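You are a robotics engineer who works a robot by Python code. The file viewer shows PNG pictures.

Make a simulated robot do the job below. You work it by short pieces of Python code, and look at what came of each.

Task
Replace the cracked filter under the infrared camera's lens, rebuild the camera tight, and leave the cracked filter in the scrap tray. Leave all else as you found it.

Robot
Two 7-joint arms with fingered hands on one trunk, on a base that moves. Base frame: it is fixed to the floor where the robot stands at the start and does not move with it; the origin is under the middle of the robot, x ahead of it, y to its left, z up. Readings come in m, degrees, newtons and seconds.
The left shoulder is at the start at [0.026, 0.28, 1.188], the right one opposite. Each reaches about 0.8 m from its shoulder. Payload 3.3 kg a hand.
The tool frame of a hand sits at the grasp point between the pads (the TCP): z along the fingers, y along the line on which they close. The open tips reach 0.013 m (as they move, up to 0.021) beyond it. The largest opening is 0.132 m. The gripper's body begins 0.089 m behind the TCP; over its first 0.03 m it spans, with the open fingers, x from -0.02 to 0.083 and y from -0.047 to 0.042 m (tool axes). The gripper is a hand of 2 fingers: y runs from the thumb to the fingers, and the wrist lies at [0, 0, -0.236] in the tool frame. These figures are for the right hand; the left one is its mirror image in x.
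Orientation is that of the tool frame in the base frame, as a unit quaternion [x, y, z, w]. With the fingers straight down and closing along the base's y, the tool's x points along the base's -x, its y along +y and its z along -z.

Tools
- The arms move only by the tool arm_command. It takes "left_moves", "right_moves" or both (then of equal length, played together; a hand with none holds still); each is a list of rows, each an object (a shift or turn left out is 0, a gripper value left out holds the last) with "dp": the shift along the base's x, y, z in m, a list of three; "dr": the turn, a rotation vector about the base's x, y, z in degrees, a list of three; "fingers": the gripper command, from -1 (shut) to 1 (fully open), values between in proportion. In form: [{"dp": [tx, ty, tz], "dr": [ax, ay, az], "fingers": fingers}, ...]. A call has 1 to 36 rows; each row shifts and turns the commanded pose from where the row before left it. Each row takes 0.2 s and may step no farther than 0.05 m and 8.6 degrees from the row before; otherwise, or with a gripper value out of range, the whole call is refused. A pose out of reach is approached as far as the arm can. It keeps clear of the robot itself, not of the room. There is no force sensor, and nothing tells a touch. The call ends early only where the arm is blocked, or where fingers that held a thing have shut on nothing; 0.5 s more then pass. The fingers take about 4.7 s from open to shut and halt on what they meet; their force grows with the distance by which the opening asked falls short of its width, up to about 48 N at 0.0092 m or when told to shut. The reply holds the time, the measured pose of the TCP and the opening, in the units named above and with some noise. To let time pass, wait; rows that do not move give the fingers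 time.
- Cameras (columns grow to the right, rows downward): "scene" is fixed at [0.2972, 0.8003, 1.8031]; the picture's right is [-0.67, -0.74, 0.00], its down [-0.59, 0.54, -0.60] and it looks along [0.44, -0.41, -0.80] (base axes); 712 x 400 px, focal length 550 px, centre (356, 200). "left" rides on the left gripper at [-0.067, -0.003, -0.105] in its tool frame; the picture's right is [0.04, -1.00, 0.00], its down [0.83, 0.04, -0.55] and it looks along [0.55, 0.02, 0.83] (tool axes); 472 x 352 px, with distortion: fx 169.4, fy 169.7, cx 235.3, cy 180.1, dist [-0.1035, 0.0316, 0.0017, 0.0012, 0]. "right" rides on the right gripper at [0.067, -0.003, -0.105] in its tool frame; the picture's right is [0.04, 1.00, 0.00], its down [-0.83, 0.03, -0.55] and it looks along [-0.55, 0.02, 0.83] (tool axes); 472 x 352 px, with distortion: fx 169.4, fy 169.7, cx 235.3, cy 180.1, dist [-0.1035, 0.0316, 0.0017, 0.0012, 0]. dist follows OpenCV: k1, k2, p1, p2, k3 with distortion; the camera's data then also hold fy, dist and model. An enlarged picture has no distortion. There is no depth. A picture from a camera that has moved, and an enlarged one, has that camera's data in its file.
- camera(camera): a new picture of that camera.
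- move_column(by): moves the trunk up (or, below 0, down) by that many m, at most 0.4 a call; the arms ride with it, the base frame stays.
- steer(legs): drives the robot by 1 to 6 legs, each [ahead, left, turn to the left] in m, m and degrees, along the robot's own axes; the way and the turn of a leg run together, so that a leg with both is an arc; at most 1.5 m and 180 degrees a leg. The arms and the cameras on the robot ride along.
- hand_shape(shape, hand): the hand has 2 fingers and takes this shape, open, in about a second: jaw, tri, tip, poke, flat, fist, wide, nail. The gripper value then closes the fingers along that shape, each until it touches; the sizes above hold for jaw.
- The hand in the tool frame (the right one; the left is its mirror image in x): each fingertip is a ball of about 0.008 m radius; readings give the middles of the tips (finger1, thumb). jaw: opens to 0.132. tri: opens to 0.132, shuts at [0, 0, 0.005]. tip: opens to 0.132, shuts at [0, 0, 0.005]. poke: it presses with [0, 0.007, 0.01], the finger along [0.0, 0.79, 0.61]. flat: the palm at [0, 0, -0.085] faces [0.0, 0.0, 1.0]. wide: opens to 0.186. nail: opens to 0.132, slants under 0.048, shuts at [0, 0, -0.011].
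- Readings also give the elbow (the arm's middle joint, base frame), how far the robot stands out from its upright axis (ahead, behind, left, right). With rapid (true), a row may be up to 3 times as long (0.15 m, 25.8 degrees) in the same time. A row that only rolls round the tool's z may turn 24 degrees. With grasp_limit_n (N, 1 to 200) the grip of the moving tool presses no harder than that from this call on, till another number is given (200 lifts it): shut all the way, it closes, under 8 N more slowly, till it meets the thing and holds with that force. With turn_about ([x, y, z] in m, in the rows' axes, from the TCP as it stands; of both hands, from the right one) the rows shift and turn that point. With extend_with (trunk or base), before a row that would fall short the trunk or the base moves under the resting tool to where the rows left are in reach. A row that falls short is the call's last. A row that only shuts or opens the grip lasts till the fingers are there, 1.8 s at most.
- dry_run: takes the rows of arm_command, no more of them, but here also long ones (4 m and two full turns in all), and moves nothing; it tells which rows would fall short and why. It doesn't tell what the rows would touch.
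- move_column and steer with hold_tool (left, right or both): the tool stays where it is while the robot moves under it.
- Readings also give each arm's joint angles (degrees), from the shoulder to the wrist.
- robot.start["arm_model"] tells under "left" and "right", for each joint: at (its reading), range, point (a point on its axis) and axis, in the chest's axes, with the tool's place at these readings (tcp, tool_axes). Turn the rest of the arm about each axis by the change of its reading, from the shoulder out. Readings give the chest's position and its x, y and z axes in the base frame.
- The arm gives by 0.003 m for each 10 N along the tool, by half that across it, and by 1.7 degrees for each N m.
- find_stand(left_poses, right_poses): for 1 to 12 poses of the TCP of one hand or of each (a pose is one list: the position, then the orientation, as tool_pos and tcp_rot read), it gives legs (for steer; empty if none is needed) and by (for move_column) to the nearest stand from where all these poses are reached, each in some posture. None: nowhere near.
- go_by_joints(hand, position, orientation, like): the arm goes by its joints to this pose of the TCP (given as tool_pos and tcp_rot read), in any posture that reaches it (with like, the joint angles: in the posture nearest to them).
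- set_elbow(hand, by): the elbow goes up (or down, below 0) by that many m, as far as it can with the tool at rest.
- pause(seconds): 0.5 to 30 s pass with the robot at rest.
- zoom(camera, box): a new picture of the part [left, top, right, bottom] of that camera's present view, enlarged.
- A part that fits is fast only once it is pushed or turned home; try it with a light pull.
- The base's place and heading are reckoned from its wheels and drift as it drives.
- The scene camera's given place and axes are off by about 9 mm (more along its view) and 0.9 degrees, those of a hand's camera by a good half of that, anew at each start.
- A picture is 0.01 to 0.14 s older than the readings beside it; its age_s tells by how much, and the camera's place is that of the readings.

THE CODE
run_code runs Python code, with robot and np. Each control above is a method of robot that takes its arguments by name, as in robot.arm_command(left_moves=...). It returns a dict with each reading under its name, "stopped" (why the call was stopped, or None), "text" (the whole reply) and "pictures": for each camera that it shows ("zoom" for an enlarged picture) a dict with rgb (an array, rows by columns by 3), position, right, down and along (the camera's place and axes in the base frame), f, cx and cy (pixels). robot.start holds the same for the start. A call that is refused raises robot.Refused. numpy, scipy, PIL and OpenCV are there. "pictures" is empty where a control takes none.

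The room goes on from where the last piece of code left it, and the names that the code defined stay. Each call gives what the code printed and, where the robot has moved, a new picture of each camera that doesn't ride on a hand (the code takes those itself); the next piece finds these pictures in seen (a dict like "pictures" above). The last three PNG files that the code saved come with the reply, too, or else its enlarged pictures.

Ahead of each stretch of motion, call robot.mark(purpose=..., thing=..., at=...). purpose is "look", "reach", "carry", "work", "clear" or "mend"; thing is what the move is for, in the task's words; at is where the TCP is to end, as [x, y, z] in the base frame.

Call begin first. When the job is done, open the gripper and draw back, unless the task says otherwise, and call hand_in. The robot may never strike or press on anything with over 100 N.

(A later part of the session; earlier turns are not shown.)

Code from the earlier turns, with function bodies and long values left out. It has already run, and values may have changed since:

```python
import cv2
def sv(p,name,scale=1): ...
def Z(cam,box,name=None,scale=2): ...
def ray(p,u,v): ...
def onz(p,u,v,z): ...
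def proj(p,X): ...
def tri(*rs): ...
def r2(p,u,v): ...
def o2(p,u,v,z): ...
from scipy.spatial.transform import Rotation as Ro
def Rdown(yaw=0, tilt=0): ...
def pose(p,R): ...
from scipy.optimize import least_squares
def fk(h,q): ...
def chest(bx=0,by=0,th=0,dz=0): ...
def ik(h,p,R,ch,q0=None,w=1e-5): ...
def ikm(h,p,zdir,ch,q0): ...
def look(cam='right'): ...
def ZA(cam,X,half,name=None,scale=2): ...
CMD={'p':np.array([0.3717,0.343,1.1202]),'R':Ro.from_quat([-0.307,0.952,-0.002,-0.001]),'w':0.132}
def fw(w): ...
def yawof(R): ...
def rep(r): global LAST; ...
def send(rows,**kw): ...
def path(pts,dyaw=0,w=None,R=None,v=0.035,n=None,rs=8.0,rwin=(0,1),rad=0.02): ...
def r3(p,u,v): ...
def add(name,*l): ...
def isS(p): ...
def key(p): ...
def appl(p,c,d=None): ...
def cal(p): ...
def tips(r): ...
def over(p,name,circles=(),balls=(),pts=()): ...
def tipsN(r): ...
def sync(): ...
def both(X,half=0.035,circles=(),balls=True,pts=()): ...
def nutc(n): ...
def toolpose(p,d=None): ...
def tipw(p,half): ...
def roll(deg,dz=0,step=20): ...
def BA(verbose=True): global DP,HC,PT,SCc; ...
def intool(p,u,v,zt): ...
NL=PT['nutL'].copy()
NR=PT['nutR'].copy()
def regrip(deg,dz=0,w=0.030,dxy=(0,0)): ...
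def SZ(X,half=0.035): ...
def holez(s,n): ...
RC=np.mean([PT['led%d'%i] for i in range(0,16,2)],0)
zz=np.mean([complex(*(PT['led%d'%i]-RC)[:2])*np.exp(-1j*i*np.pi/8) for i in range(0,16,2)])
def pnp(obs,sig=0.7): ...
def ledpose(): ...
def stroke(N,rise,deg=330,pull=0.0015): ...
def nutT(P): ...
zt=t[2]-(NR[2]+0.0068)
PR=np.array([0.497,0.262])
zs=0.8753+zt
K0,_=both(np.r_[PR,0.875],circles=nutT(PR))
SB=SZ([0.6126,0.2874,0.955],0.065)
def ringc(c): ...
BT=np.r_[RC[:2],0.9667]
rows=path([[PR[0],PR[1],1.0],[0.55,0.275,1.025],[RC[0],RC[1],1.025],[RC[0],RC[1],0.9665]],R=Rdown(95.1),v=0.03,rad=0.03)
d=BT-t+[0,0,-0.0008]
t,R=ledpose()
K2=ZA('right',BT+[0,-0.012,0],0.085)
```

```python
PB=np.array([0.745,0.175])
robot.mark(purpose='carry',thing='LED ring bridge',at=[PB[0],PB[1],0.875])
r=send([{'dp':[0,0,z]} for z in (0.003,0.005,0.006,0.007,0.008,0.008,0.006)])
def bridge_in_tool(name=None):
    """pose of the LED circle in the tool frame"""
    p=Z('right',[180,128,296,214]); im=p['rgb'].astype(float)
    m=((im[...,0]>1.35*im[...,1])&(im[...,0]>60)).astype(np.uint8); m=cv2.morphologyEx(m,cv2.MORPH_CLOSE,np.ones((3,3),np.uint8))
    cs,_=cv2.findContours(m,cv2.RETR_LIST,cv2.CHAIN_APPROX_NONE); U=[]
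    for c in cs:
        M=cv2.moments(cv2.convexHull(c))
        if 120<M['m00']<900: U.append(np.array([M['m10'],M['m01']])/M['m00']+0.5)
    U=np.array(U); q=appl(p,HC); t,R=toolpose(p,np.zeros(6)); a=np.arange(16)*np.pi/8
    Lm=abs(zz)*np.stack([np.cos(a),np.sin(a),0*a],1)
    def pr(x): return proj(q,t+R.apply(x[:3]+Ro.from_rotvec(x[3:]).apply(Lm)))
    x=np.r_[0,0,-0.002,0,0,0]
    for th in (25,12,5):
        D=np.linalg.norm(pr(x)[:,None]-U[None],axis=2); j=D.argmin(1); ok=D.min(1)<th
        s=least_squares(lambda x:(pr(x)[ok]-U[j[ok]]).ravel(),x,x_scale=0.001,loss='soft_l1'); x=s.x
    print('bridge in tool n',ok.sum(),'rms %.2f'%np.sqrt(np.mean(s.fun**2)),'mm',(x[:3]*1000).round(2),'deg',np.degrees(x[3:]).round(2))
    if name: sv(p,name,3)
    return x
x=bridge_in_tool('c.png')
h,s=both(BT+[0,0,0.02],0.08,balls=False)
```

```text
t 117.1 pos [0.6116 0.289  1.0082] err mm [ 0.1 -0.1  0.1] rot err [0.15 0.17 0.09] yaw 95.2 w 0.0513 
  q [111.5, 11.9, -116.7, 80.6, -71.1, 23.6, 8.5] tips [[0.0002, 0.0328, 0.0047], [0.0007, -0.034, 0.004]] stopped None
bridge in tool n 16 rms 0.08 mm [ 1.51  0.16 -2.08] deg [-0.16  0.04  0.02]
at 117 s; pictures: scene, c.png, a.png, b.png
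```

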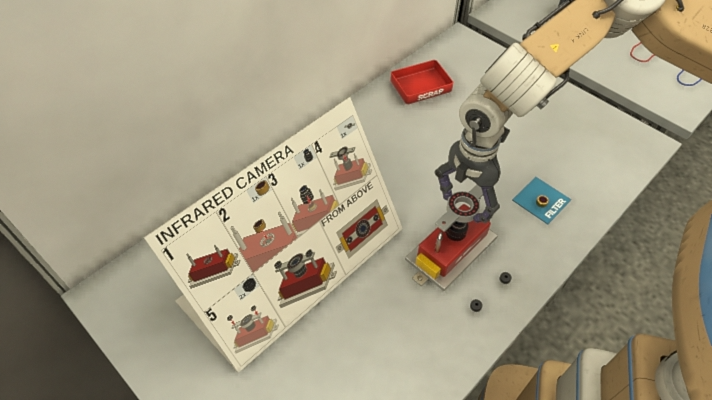

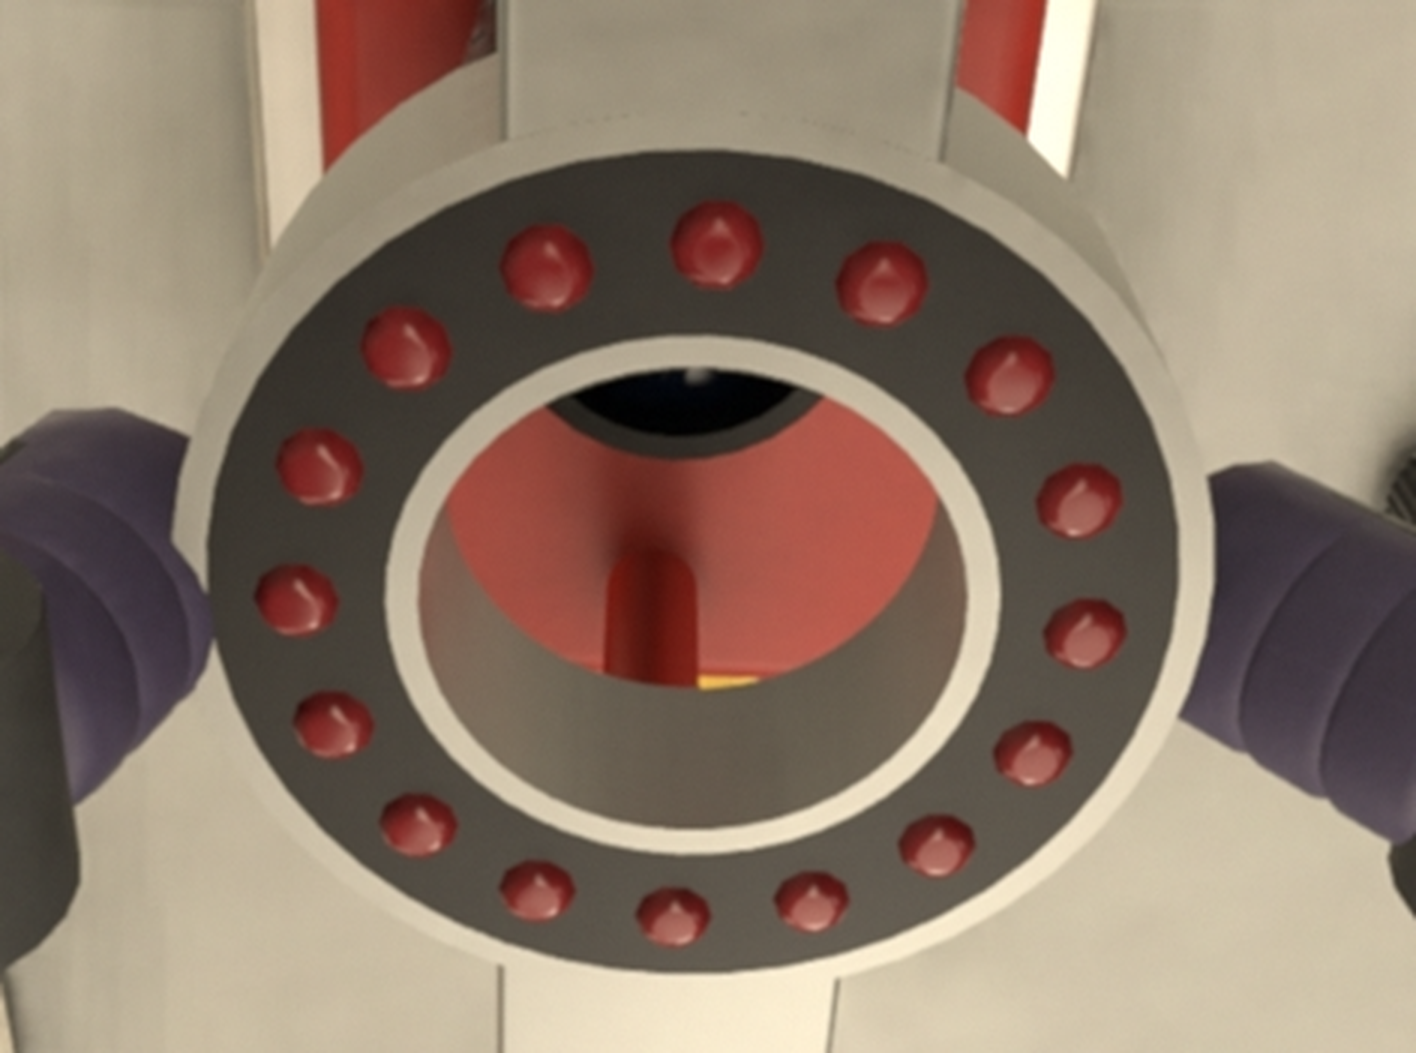

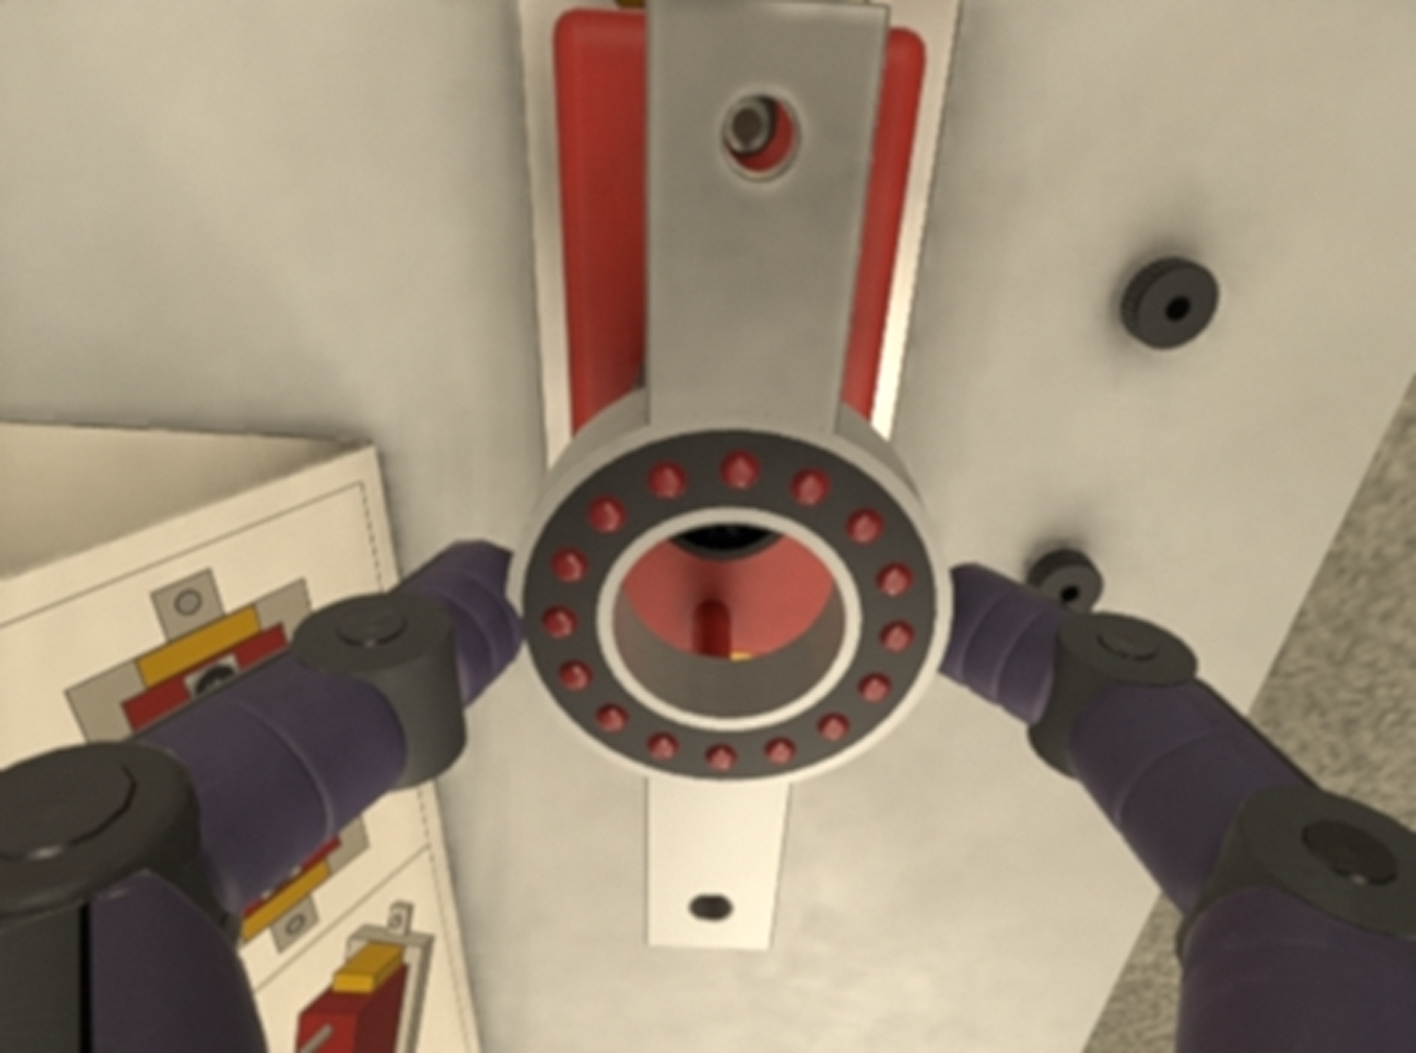

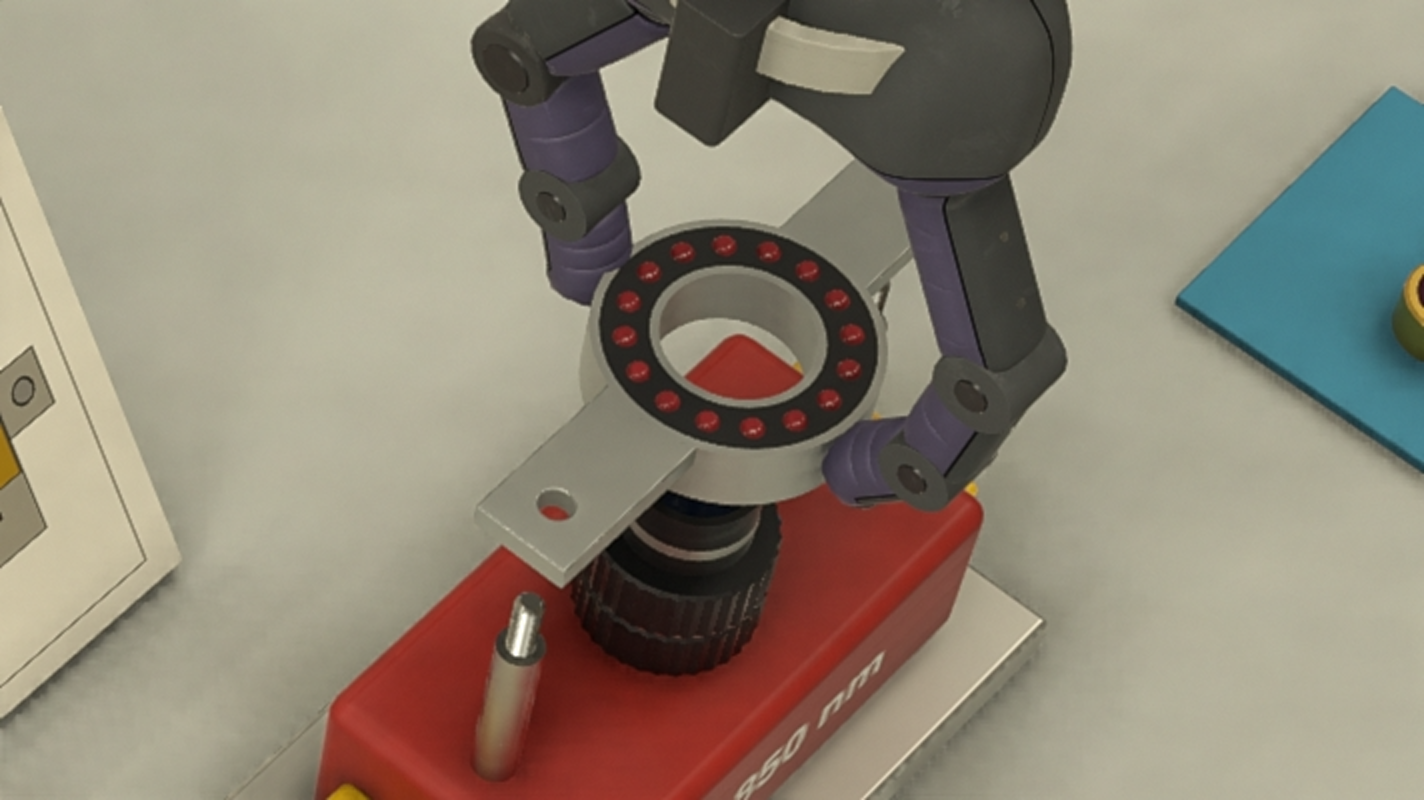

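```python
PB=np.array([0.75,0.155])
c=CMD['p']
rows=path([c+[0.02,-0.018,0.012],[PB[0],PB[1],1.02],[PB[0],PB[1],0.8815]],v=0.025,rad=0.04)+[{'dp':[0,0,-0.004]},{'dp':[0,0,-0.0025]}]
d=robot.dry_run(right_moves=rows)['text']; print(len(rows),d)
if 'short' not in d:
    r=send(rows); x=bridge_in_tool()
    h,s=both(np.r_[PB,0.875],0.07,circles=ringc(np.r_[PB,0.8757]),balls=False); print(toolpose(h)[0])
    LS=SZ([RC[0],RC[1],0.94],0.045); sv(LS,'c.png',2)
```

```text
18 every row is in reach
right fingertips at the last pose, as now bent (base frame): [[0.718, 0.152, 0.87], [0.784, 0.158, 0.871]]
t 121.6 pos [0.7511 0.1558 0.8773] err mm [1.1 0.8 2.3] rot err [-0.16 -0.01  0.01] yaw 95.1 w 0.0513 
  q [93.1, 27.7, -124.9, 59.0, -61.2, 18.5, -24.0] tips [[0.0002, 0.0328, 0.0047], [0.0007, -0.034, 0.004]] stopped None
bridge in tool n 16 rms 0.15 mm [ 1.48  0.19 -1.95] deg [-0.15 -0.31  0.  ]
[0.7516 0.1554 0.8755]
at 122 s; pictures: scene, a.png, b.png, c.png
```

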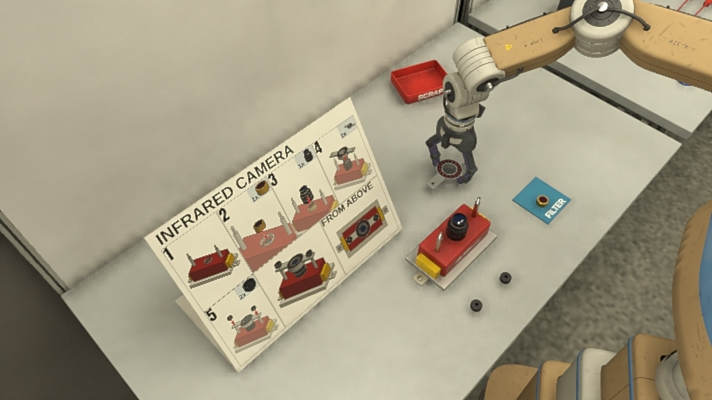

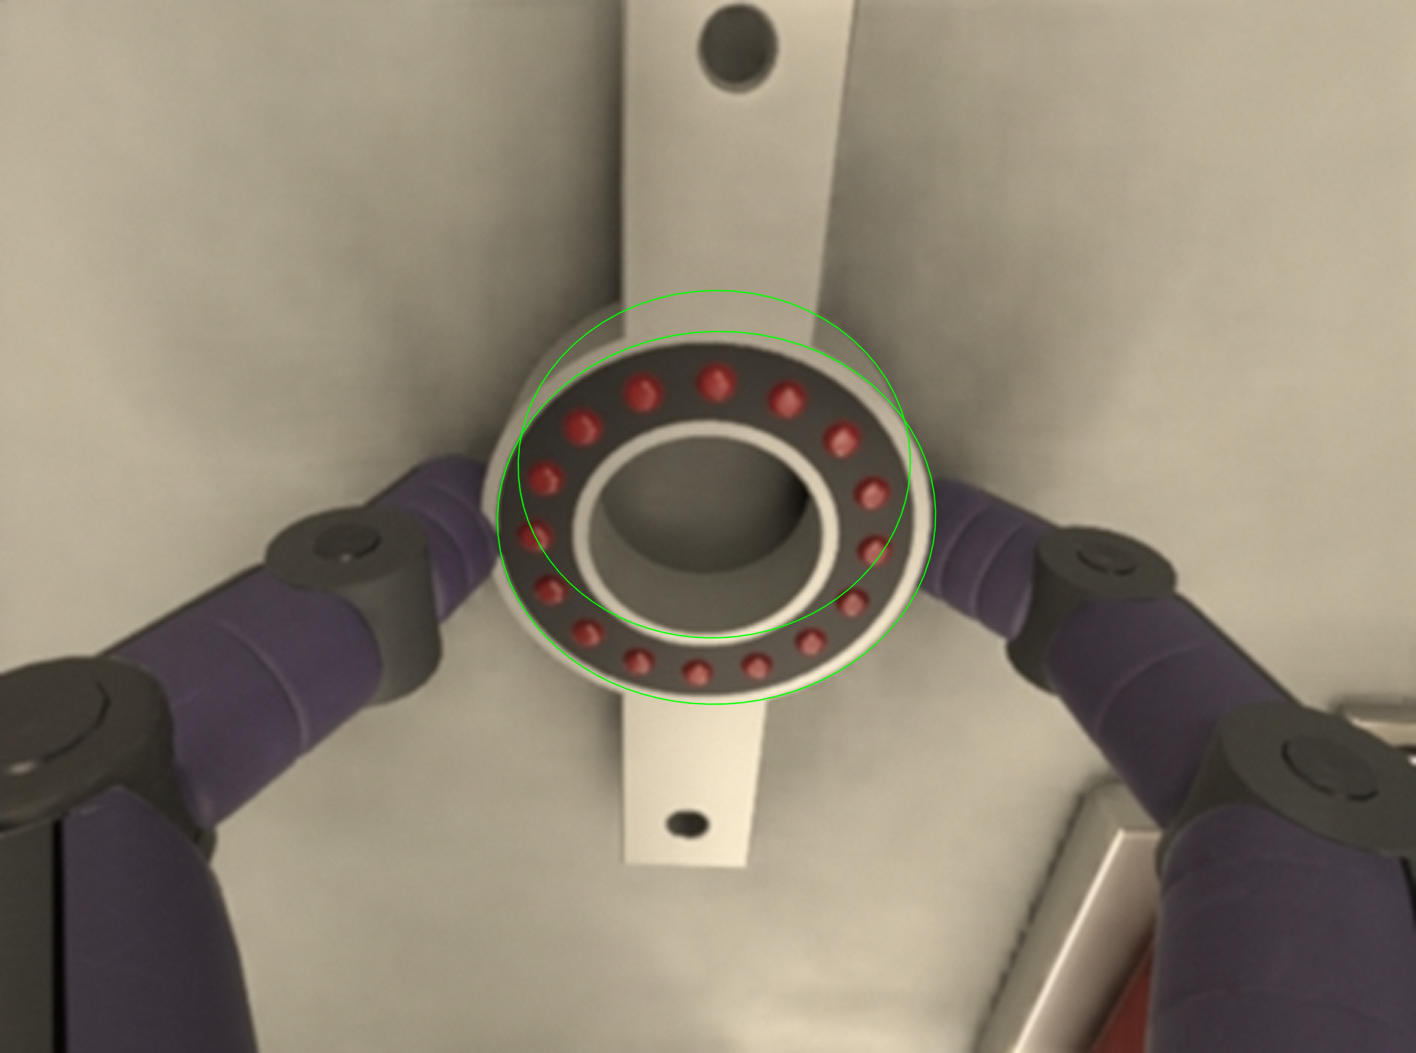

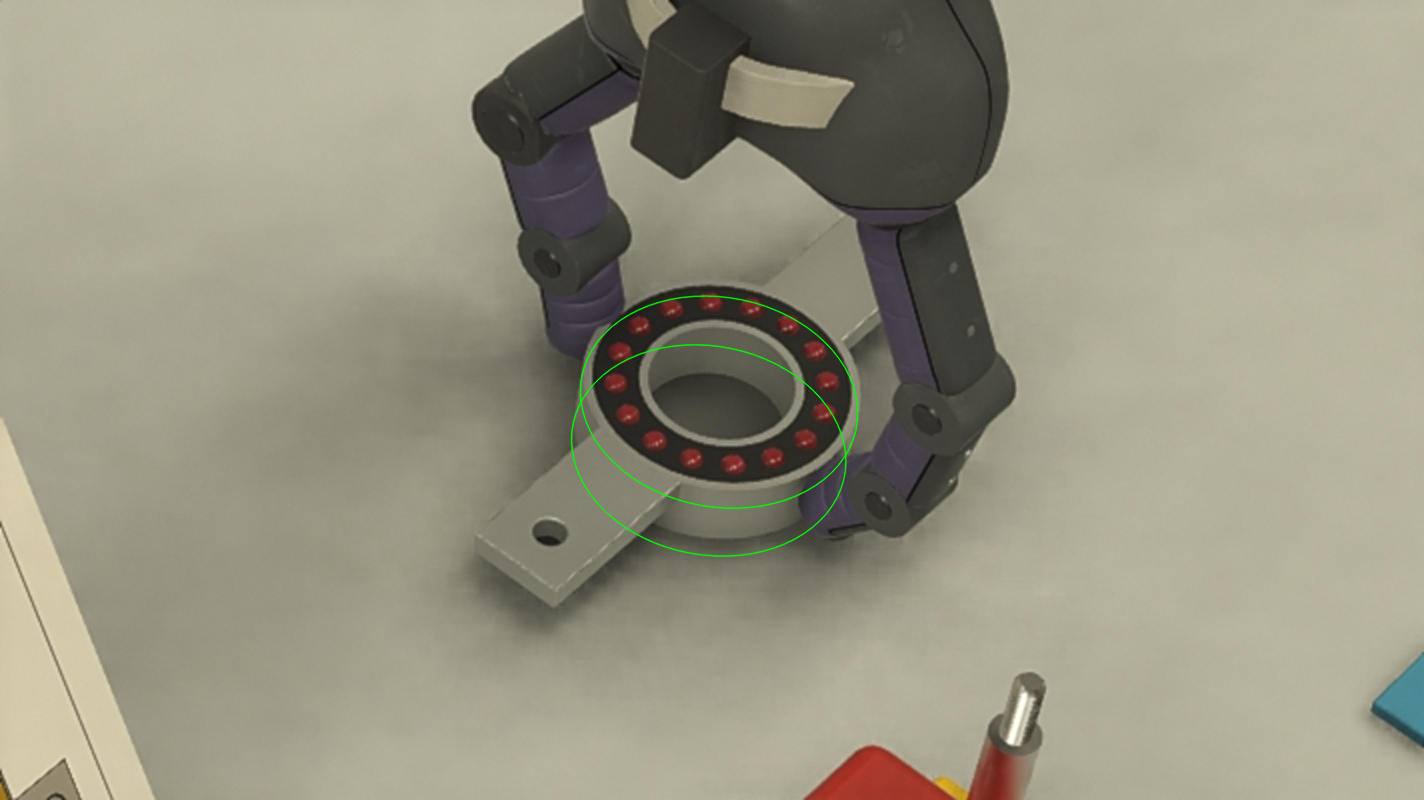

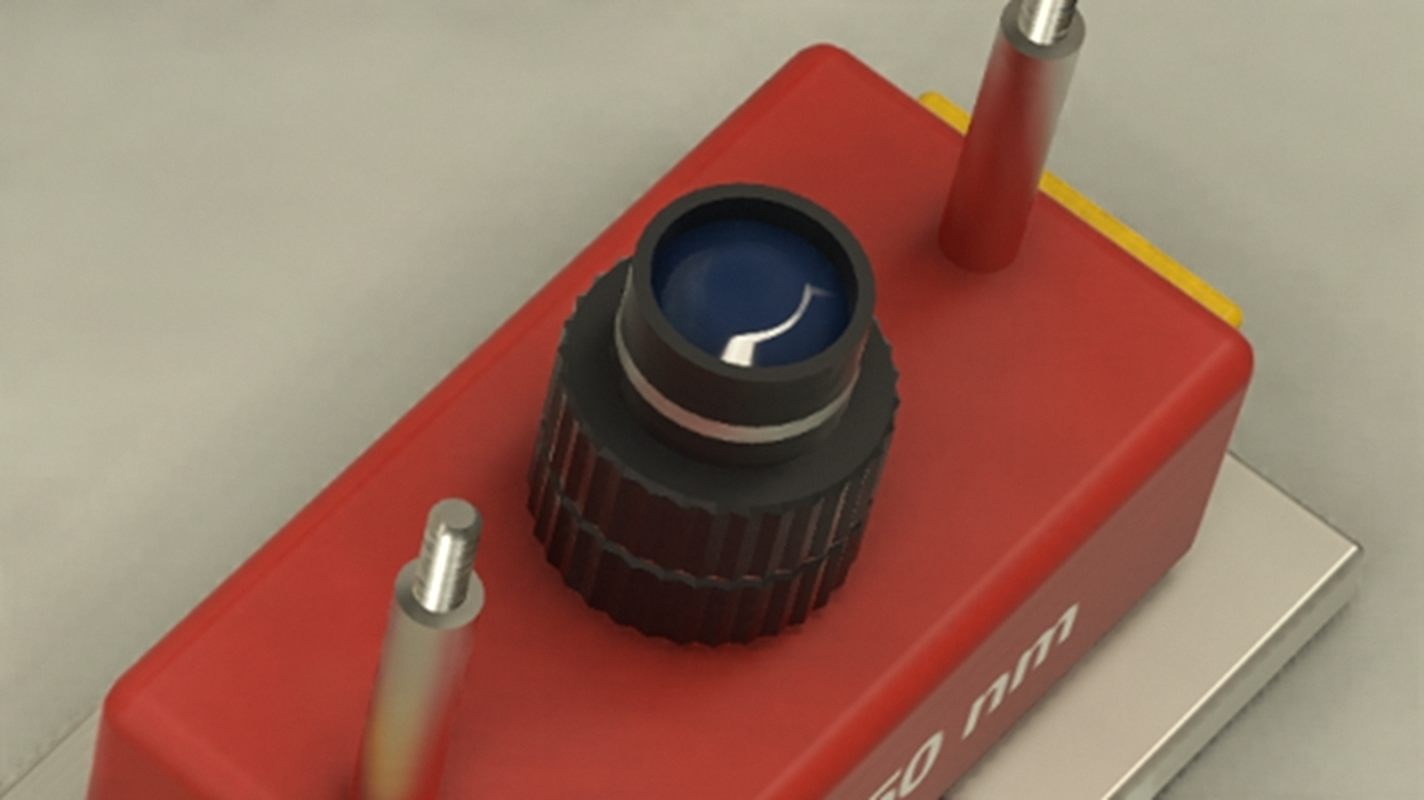

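```python
robot.mark(purpose='clear',thing='LED ring bridge',at=[PB[0],PB[1],0.875])
r=send([{'dp':[0,0,-0.0012]},{'fingers':fw(0.072)}]); x=bridge_in_tool()
h=ZA('right',np.r_[PB,0.875],0.07); t,R=toolpose(h); t=(t+np.array(r['right_tool_pos']))/2; BRP=t+R.apply(x[:3]); print(t,BRP)
def fitz(p,u,v,c):
    o,d=r2(cal(p),u,v); X,e=tri((o,d),(np.r_[c[:2],0],np.array([0,0,1.]))); return X,e
print(fitz(LS,753,281,RC), fitz(LS,455,515,NL), fitz(LS,439,590,NL))
def C(z,r,c=RC): return (np.r_[c[:2],z],r)
lens=[C(0.9667,0.0135),C(0.9507,0.0135),C(0.9507,0.019),C(0.922,0.019),C(0.922,0.005,NR),C(0.9617,0.005,NL)]
over(LS,'a.png',lens)
s=SZ(np.r_[PB,0.875],0.07); over(s,'b.png',ringc(BRP-[0,0,0.001]))
```

```text
t 122.9 pos [0.7502 0.1556 0.875 ] err mm [0.2 0.6 1.2] rot err [-0.16 -0.01  0.01] yaw 95.1 w 0.0711 
  q [93.0, 27.9, -124.8, 59.3, -61.1, 18.2, -23.9] tips [[0.0002, 0.0439, 0.0052], [0.0002, -0.0445, 0.0039]] stopped None
bridge in tool n 16 rms 0.11 mm [ 1.85  0.37 -0.78] deg [ 0.03 -0.45 -0.13]
[0.7511 0.1547 0.8748] [0.7509 0.1529 0.8756]
(array([0.6127, 0.2874, 0.9658]), [4.188646791974139e-05, 4.188646791993593e-05]) (array([0.6077, 0.3433, 0.9773]), [8.455496308779631e-05, 8.455496308788068e-05]) (array([0.6076, 0.3433, 0.962 ]), [2.5462597981334823e-05, 2.546259798146415e-05])
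at 123 s; pictures: scene, a.png, b.png
```

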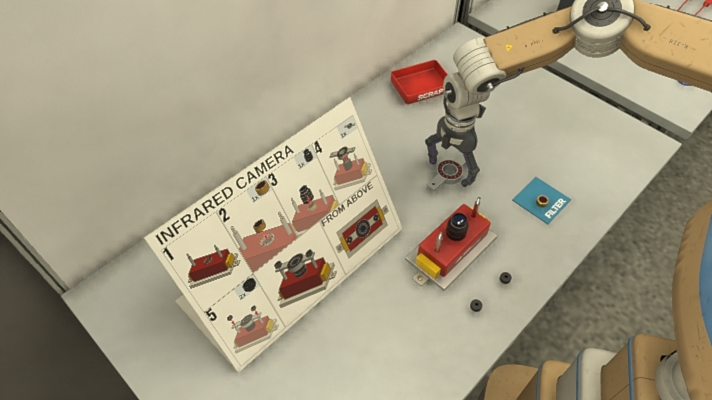

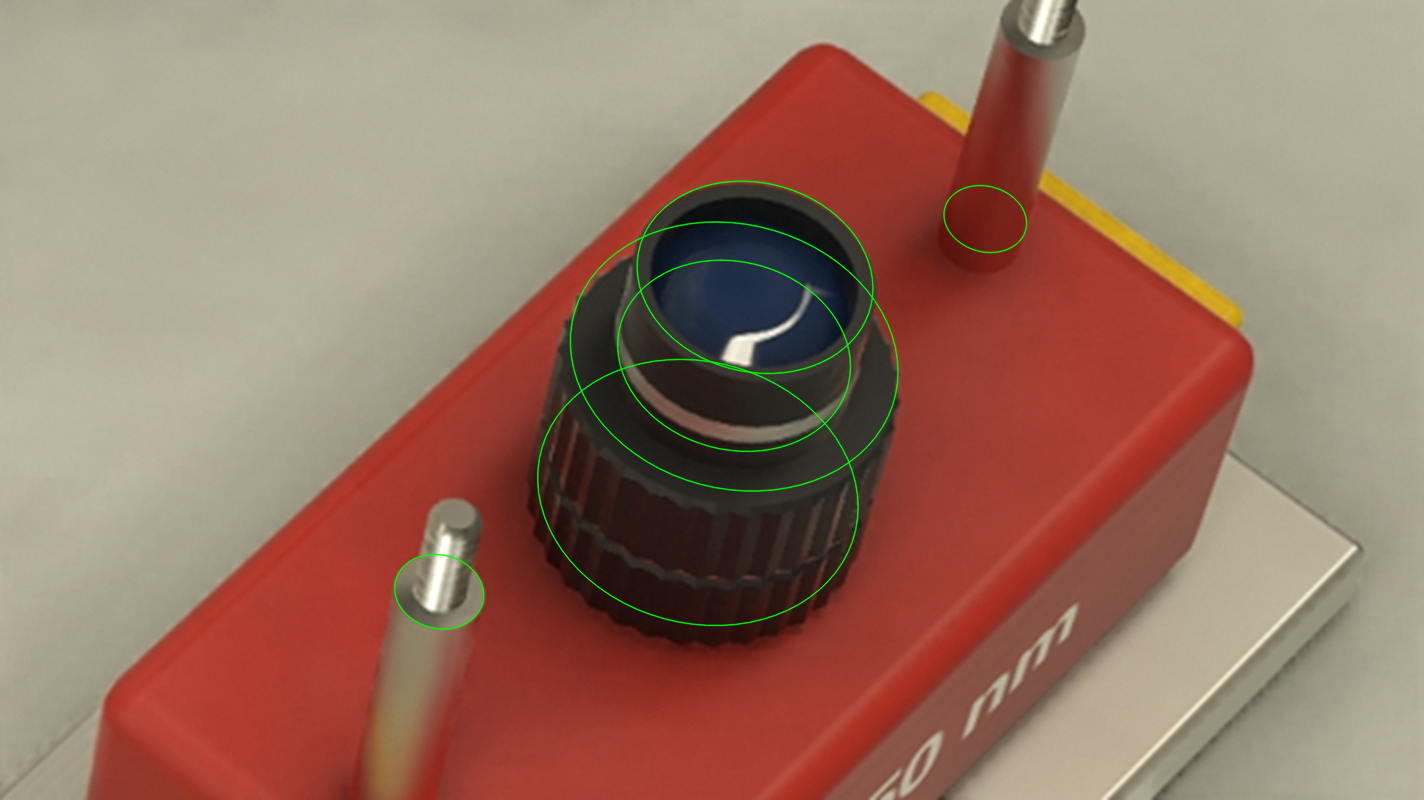

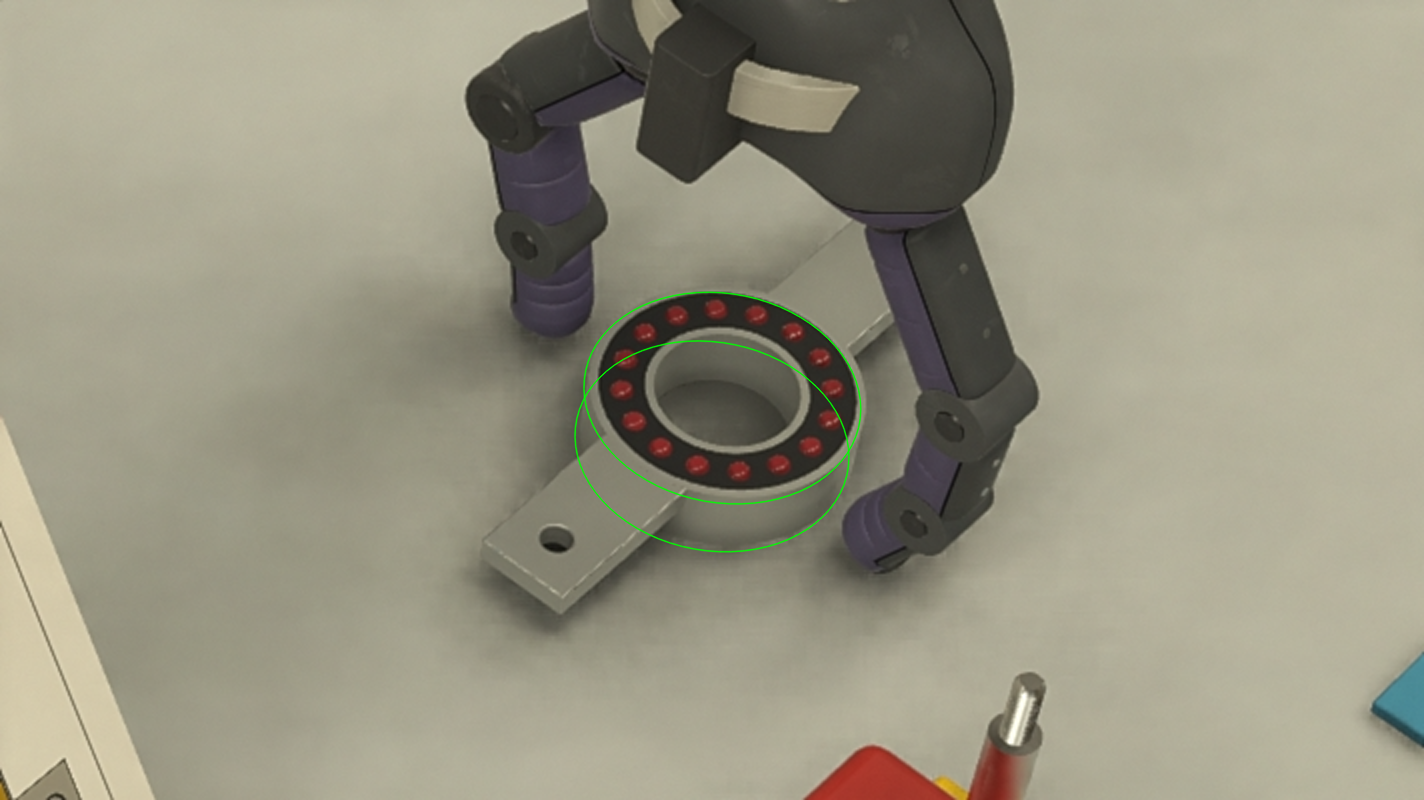

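```python
CMD['p']=t.copy()
LG=np.r_[RC[:2],0.9455]
robot.mark(purpose='reach',thing='lens',at=LG.tolist())
rows=path([[t[0],t[1],1.0],[0.68,0.24,1.02],[RC[0],RC[1],1.015],LG],v=0.03,rad=0.03)
for x in rows[3:]: x['fingers']=fw(0.054)
r=send(rows)
lens=[C(0.9658,0.0137),C(0.9485,0.0197),C(0.918,0.0197),C(0.9773,0.002,NR),C(0.9773,0.002,NL)]
M1,MS=both(np.r_[RC[:2],0.95],0.06,circles=lens,balls=False)
M2=Z('right',[190,25,290,115]); over(M2,'c.png',lens,pts=[PT['plR1'],PT['tabR1']]); print(toolpose(M1)[0])
```

```text
t 126.7 pos [0.6113 0.2897 0.945 ] err mm [-1.3  2.3 -0.5] rot err [-0.32 -0.01  0.01] yaw 95.1 w 0.0537 
  q [103.1, 11.1, -118.0, 78.3, -67.2, 16.9, 8.2] tips [[-0.0001, 0.0351, 0.0046], [0.0, -0.0353, 0.005]] stopped None
[0.6123 0.2877 0.9451]
at 127 s; pictures: scene, a.png, b.png, c.png
```

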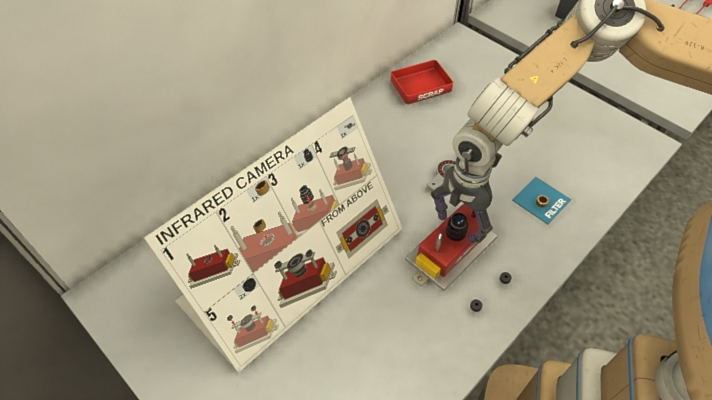

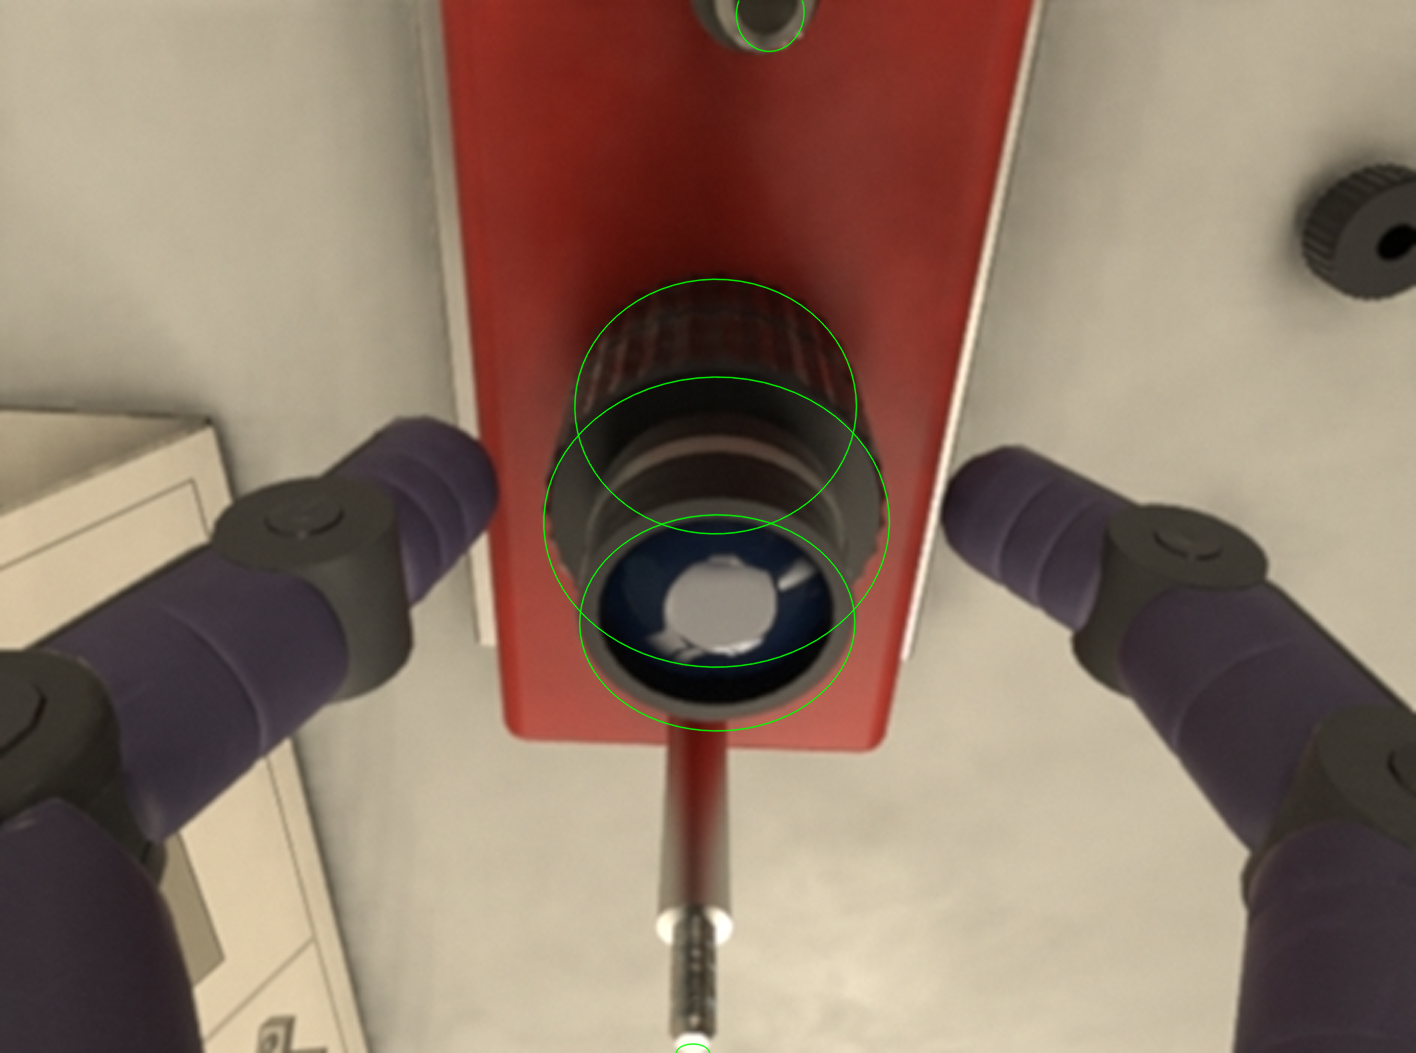

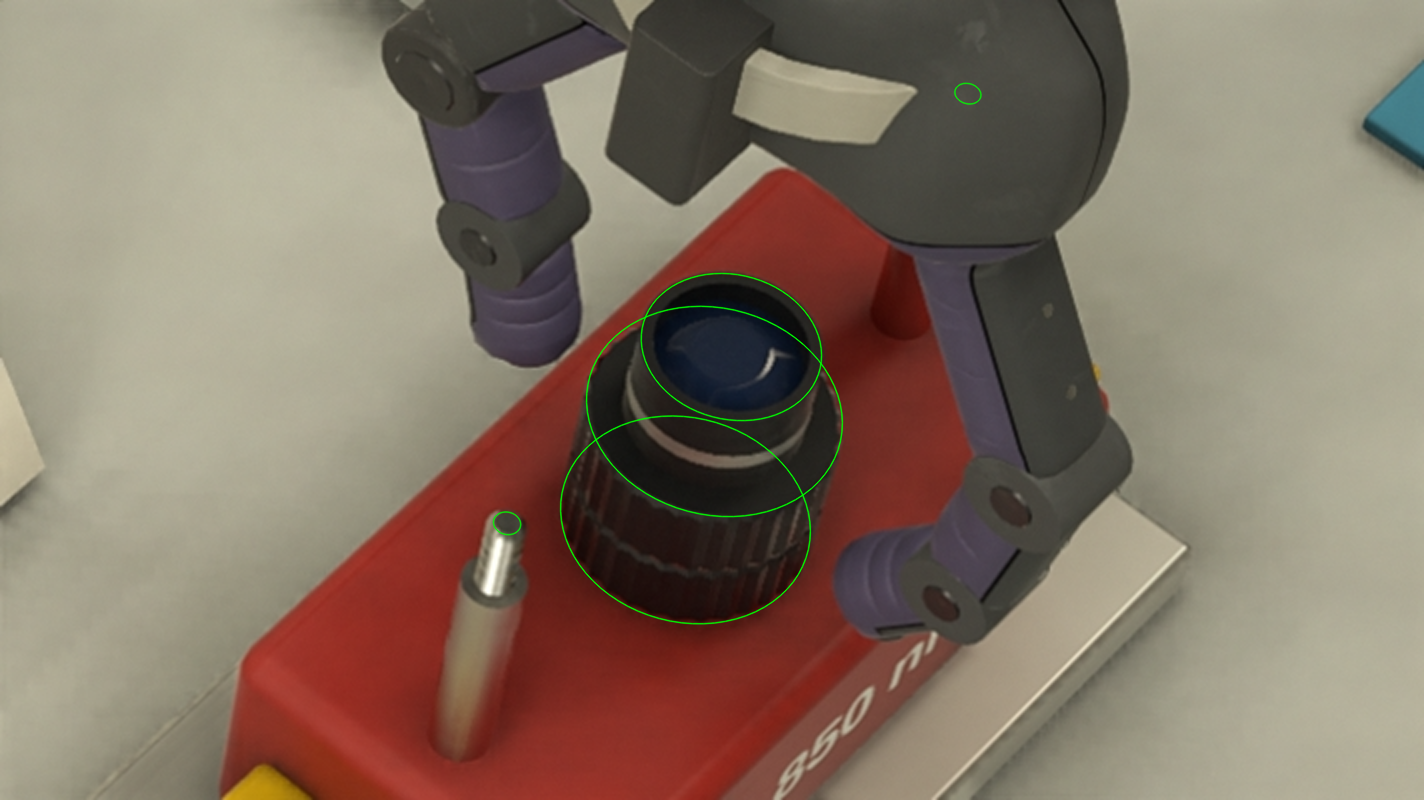

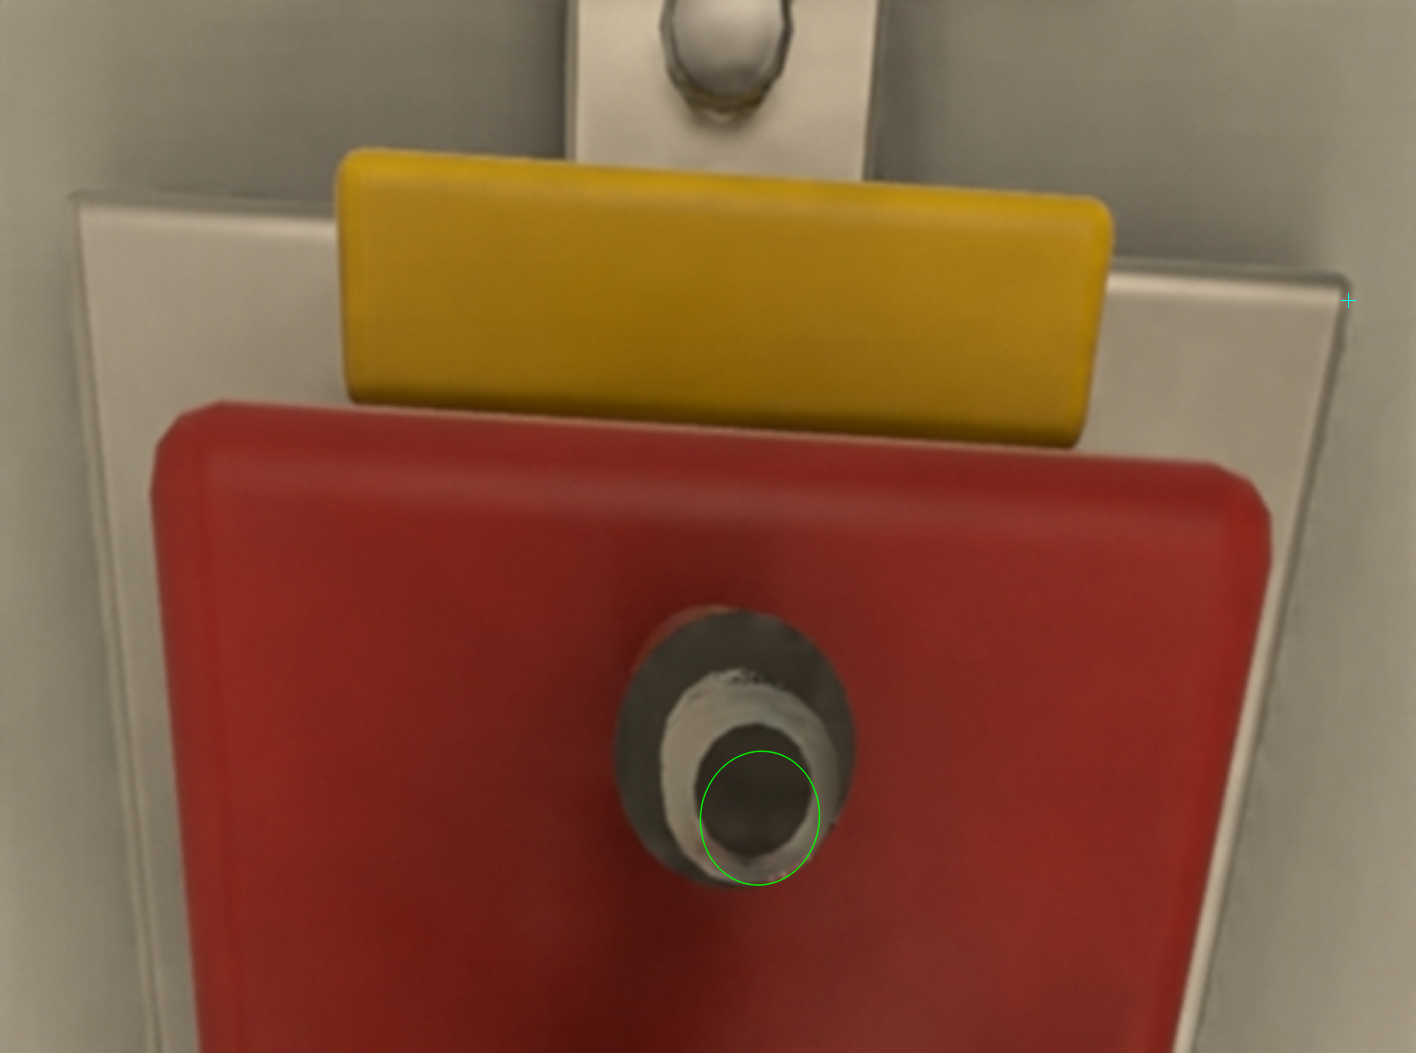

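```python
SRT=np.r_[NR[:2],0.9773]; SLT=np.r_[NL[:2],0.9773]; SRS=np.r_[NR[:2],0.962]; SLS=np.r_[NL[:2],0.962]
def P3(*l): return pnp([(p,X,u/3,v/3) for p,X,u,v in l])
t,R=P3((M2,SRT,753,791),(M2,SRS,735,750),(M1,SLT,693,1045),(M1,SLS,694,927),(M1,PT['brd'],210,424),(M1,PT['brdi'],192,481),(M2,PT['plR1'],1342,292))
print((t-LG)*1000); CMD['p']=t.copy()
d=(LG-t)*0.8
r=send([{'dp':d.tolist(),'fingers':fw(0.047)},{'fingers':-1}],grasp_limit_n=25)
N0=ZA('right',np.r_[RC[:2],0.95],0.06); N02=Z('right',[190,25,290,115]); LENSREF=Z('right',[190,130,290,215])
robot.mark(purpose='work',thing='lens',at=(LG+[0,0,0.005]).tolist())
r=send([{'dp':[0,0,0.002]},{'dp':[0,0,0.003]}])
N1,NS_=both(np.r_[RC[:2],0.95],0.06,circles=lens,balls=False); over(N0,'c.png',lens)
```

```text
pnp n 7 rms 1.02 d [-0.3  0.8  1.  -0.8  0.6 -0.3]
[-0.6787  1.0716  0.5753]
t 127.8 pos [0.6113 0.2895 0.9447] err mm [-1.2  1.9 -0.9] rot err [-0.16 -0.01  0.01] yaw 95.1 w 0.0377 
  q [103.0, 11.3, -118.0, 78.5, -67.2, 16.7, 8.2] tips [[-0.0005, 0.0237, 0.0042], [-0.0003, -0.0258, 0.003]] stopped None
t 128.5 pos [0.6118 0.2893 0.9477] err mm [-0.7  1.7 -2.9] rot err [-0.09  0.24  0.17] yaw 95.3 w 0.0368 
  q [103.2, 11.5, -117.8, 78.8, -67.3, 16.8, 8.2] tips [[-0.0005, 0.0237, 0.0042], [-0.0003, -0.0258, 0.003]] stopped None
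at 128 s; pictures: scene, a.png, b.png, c.png
```

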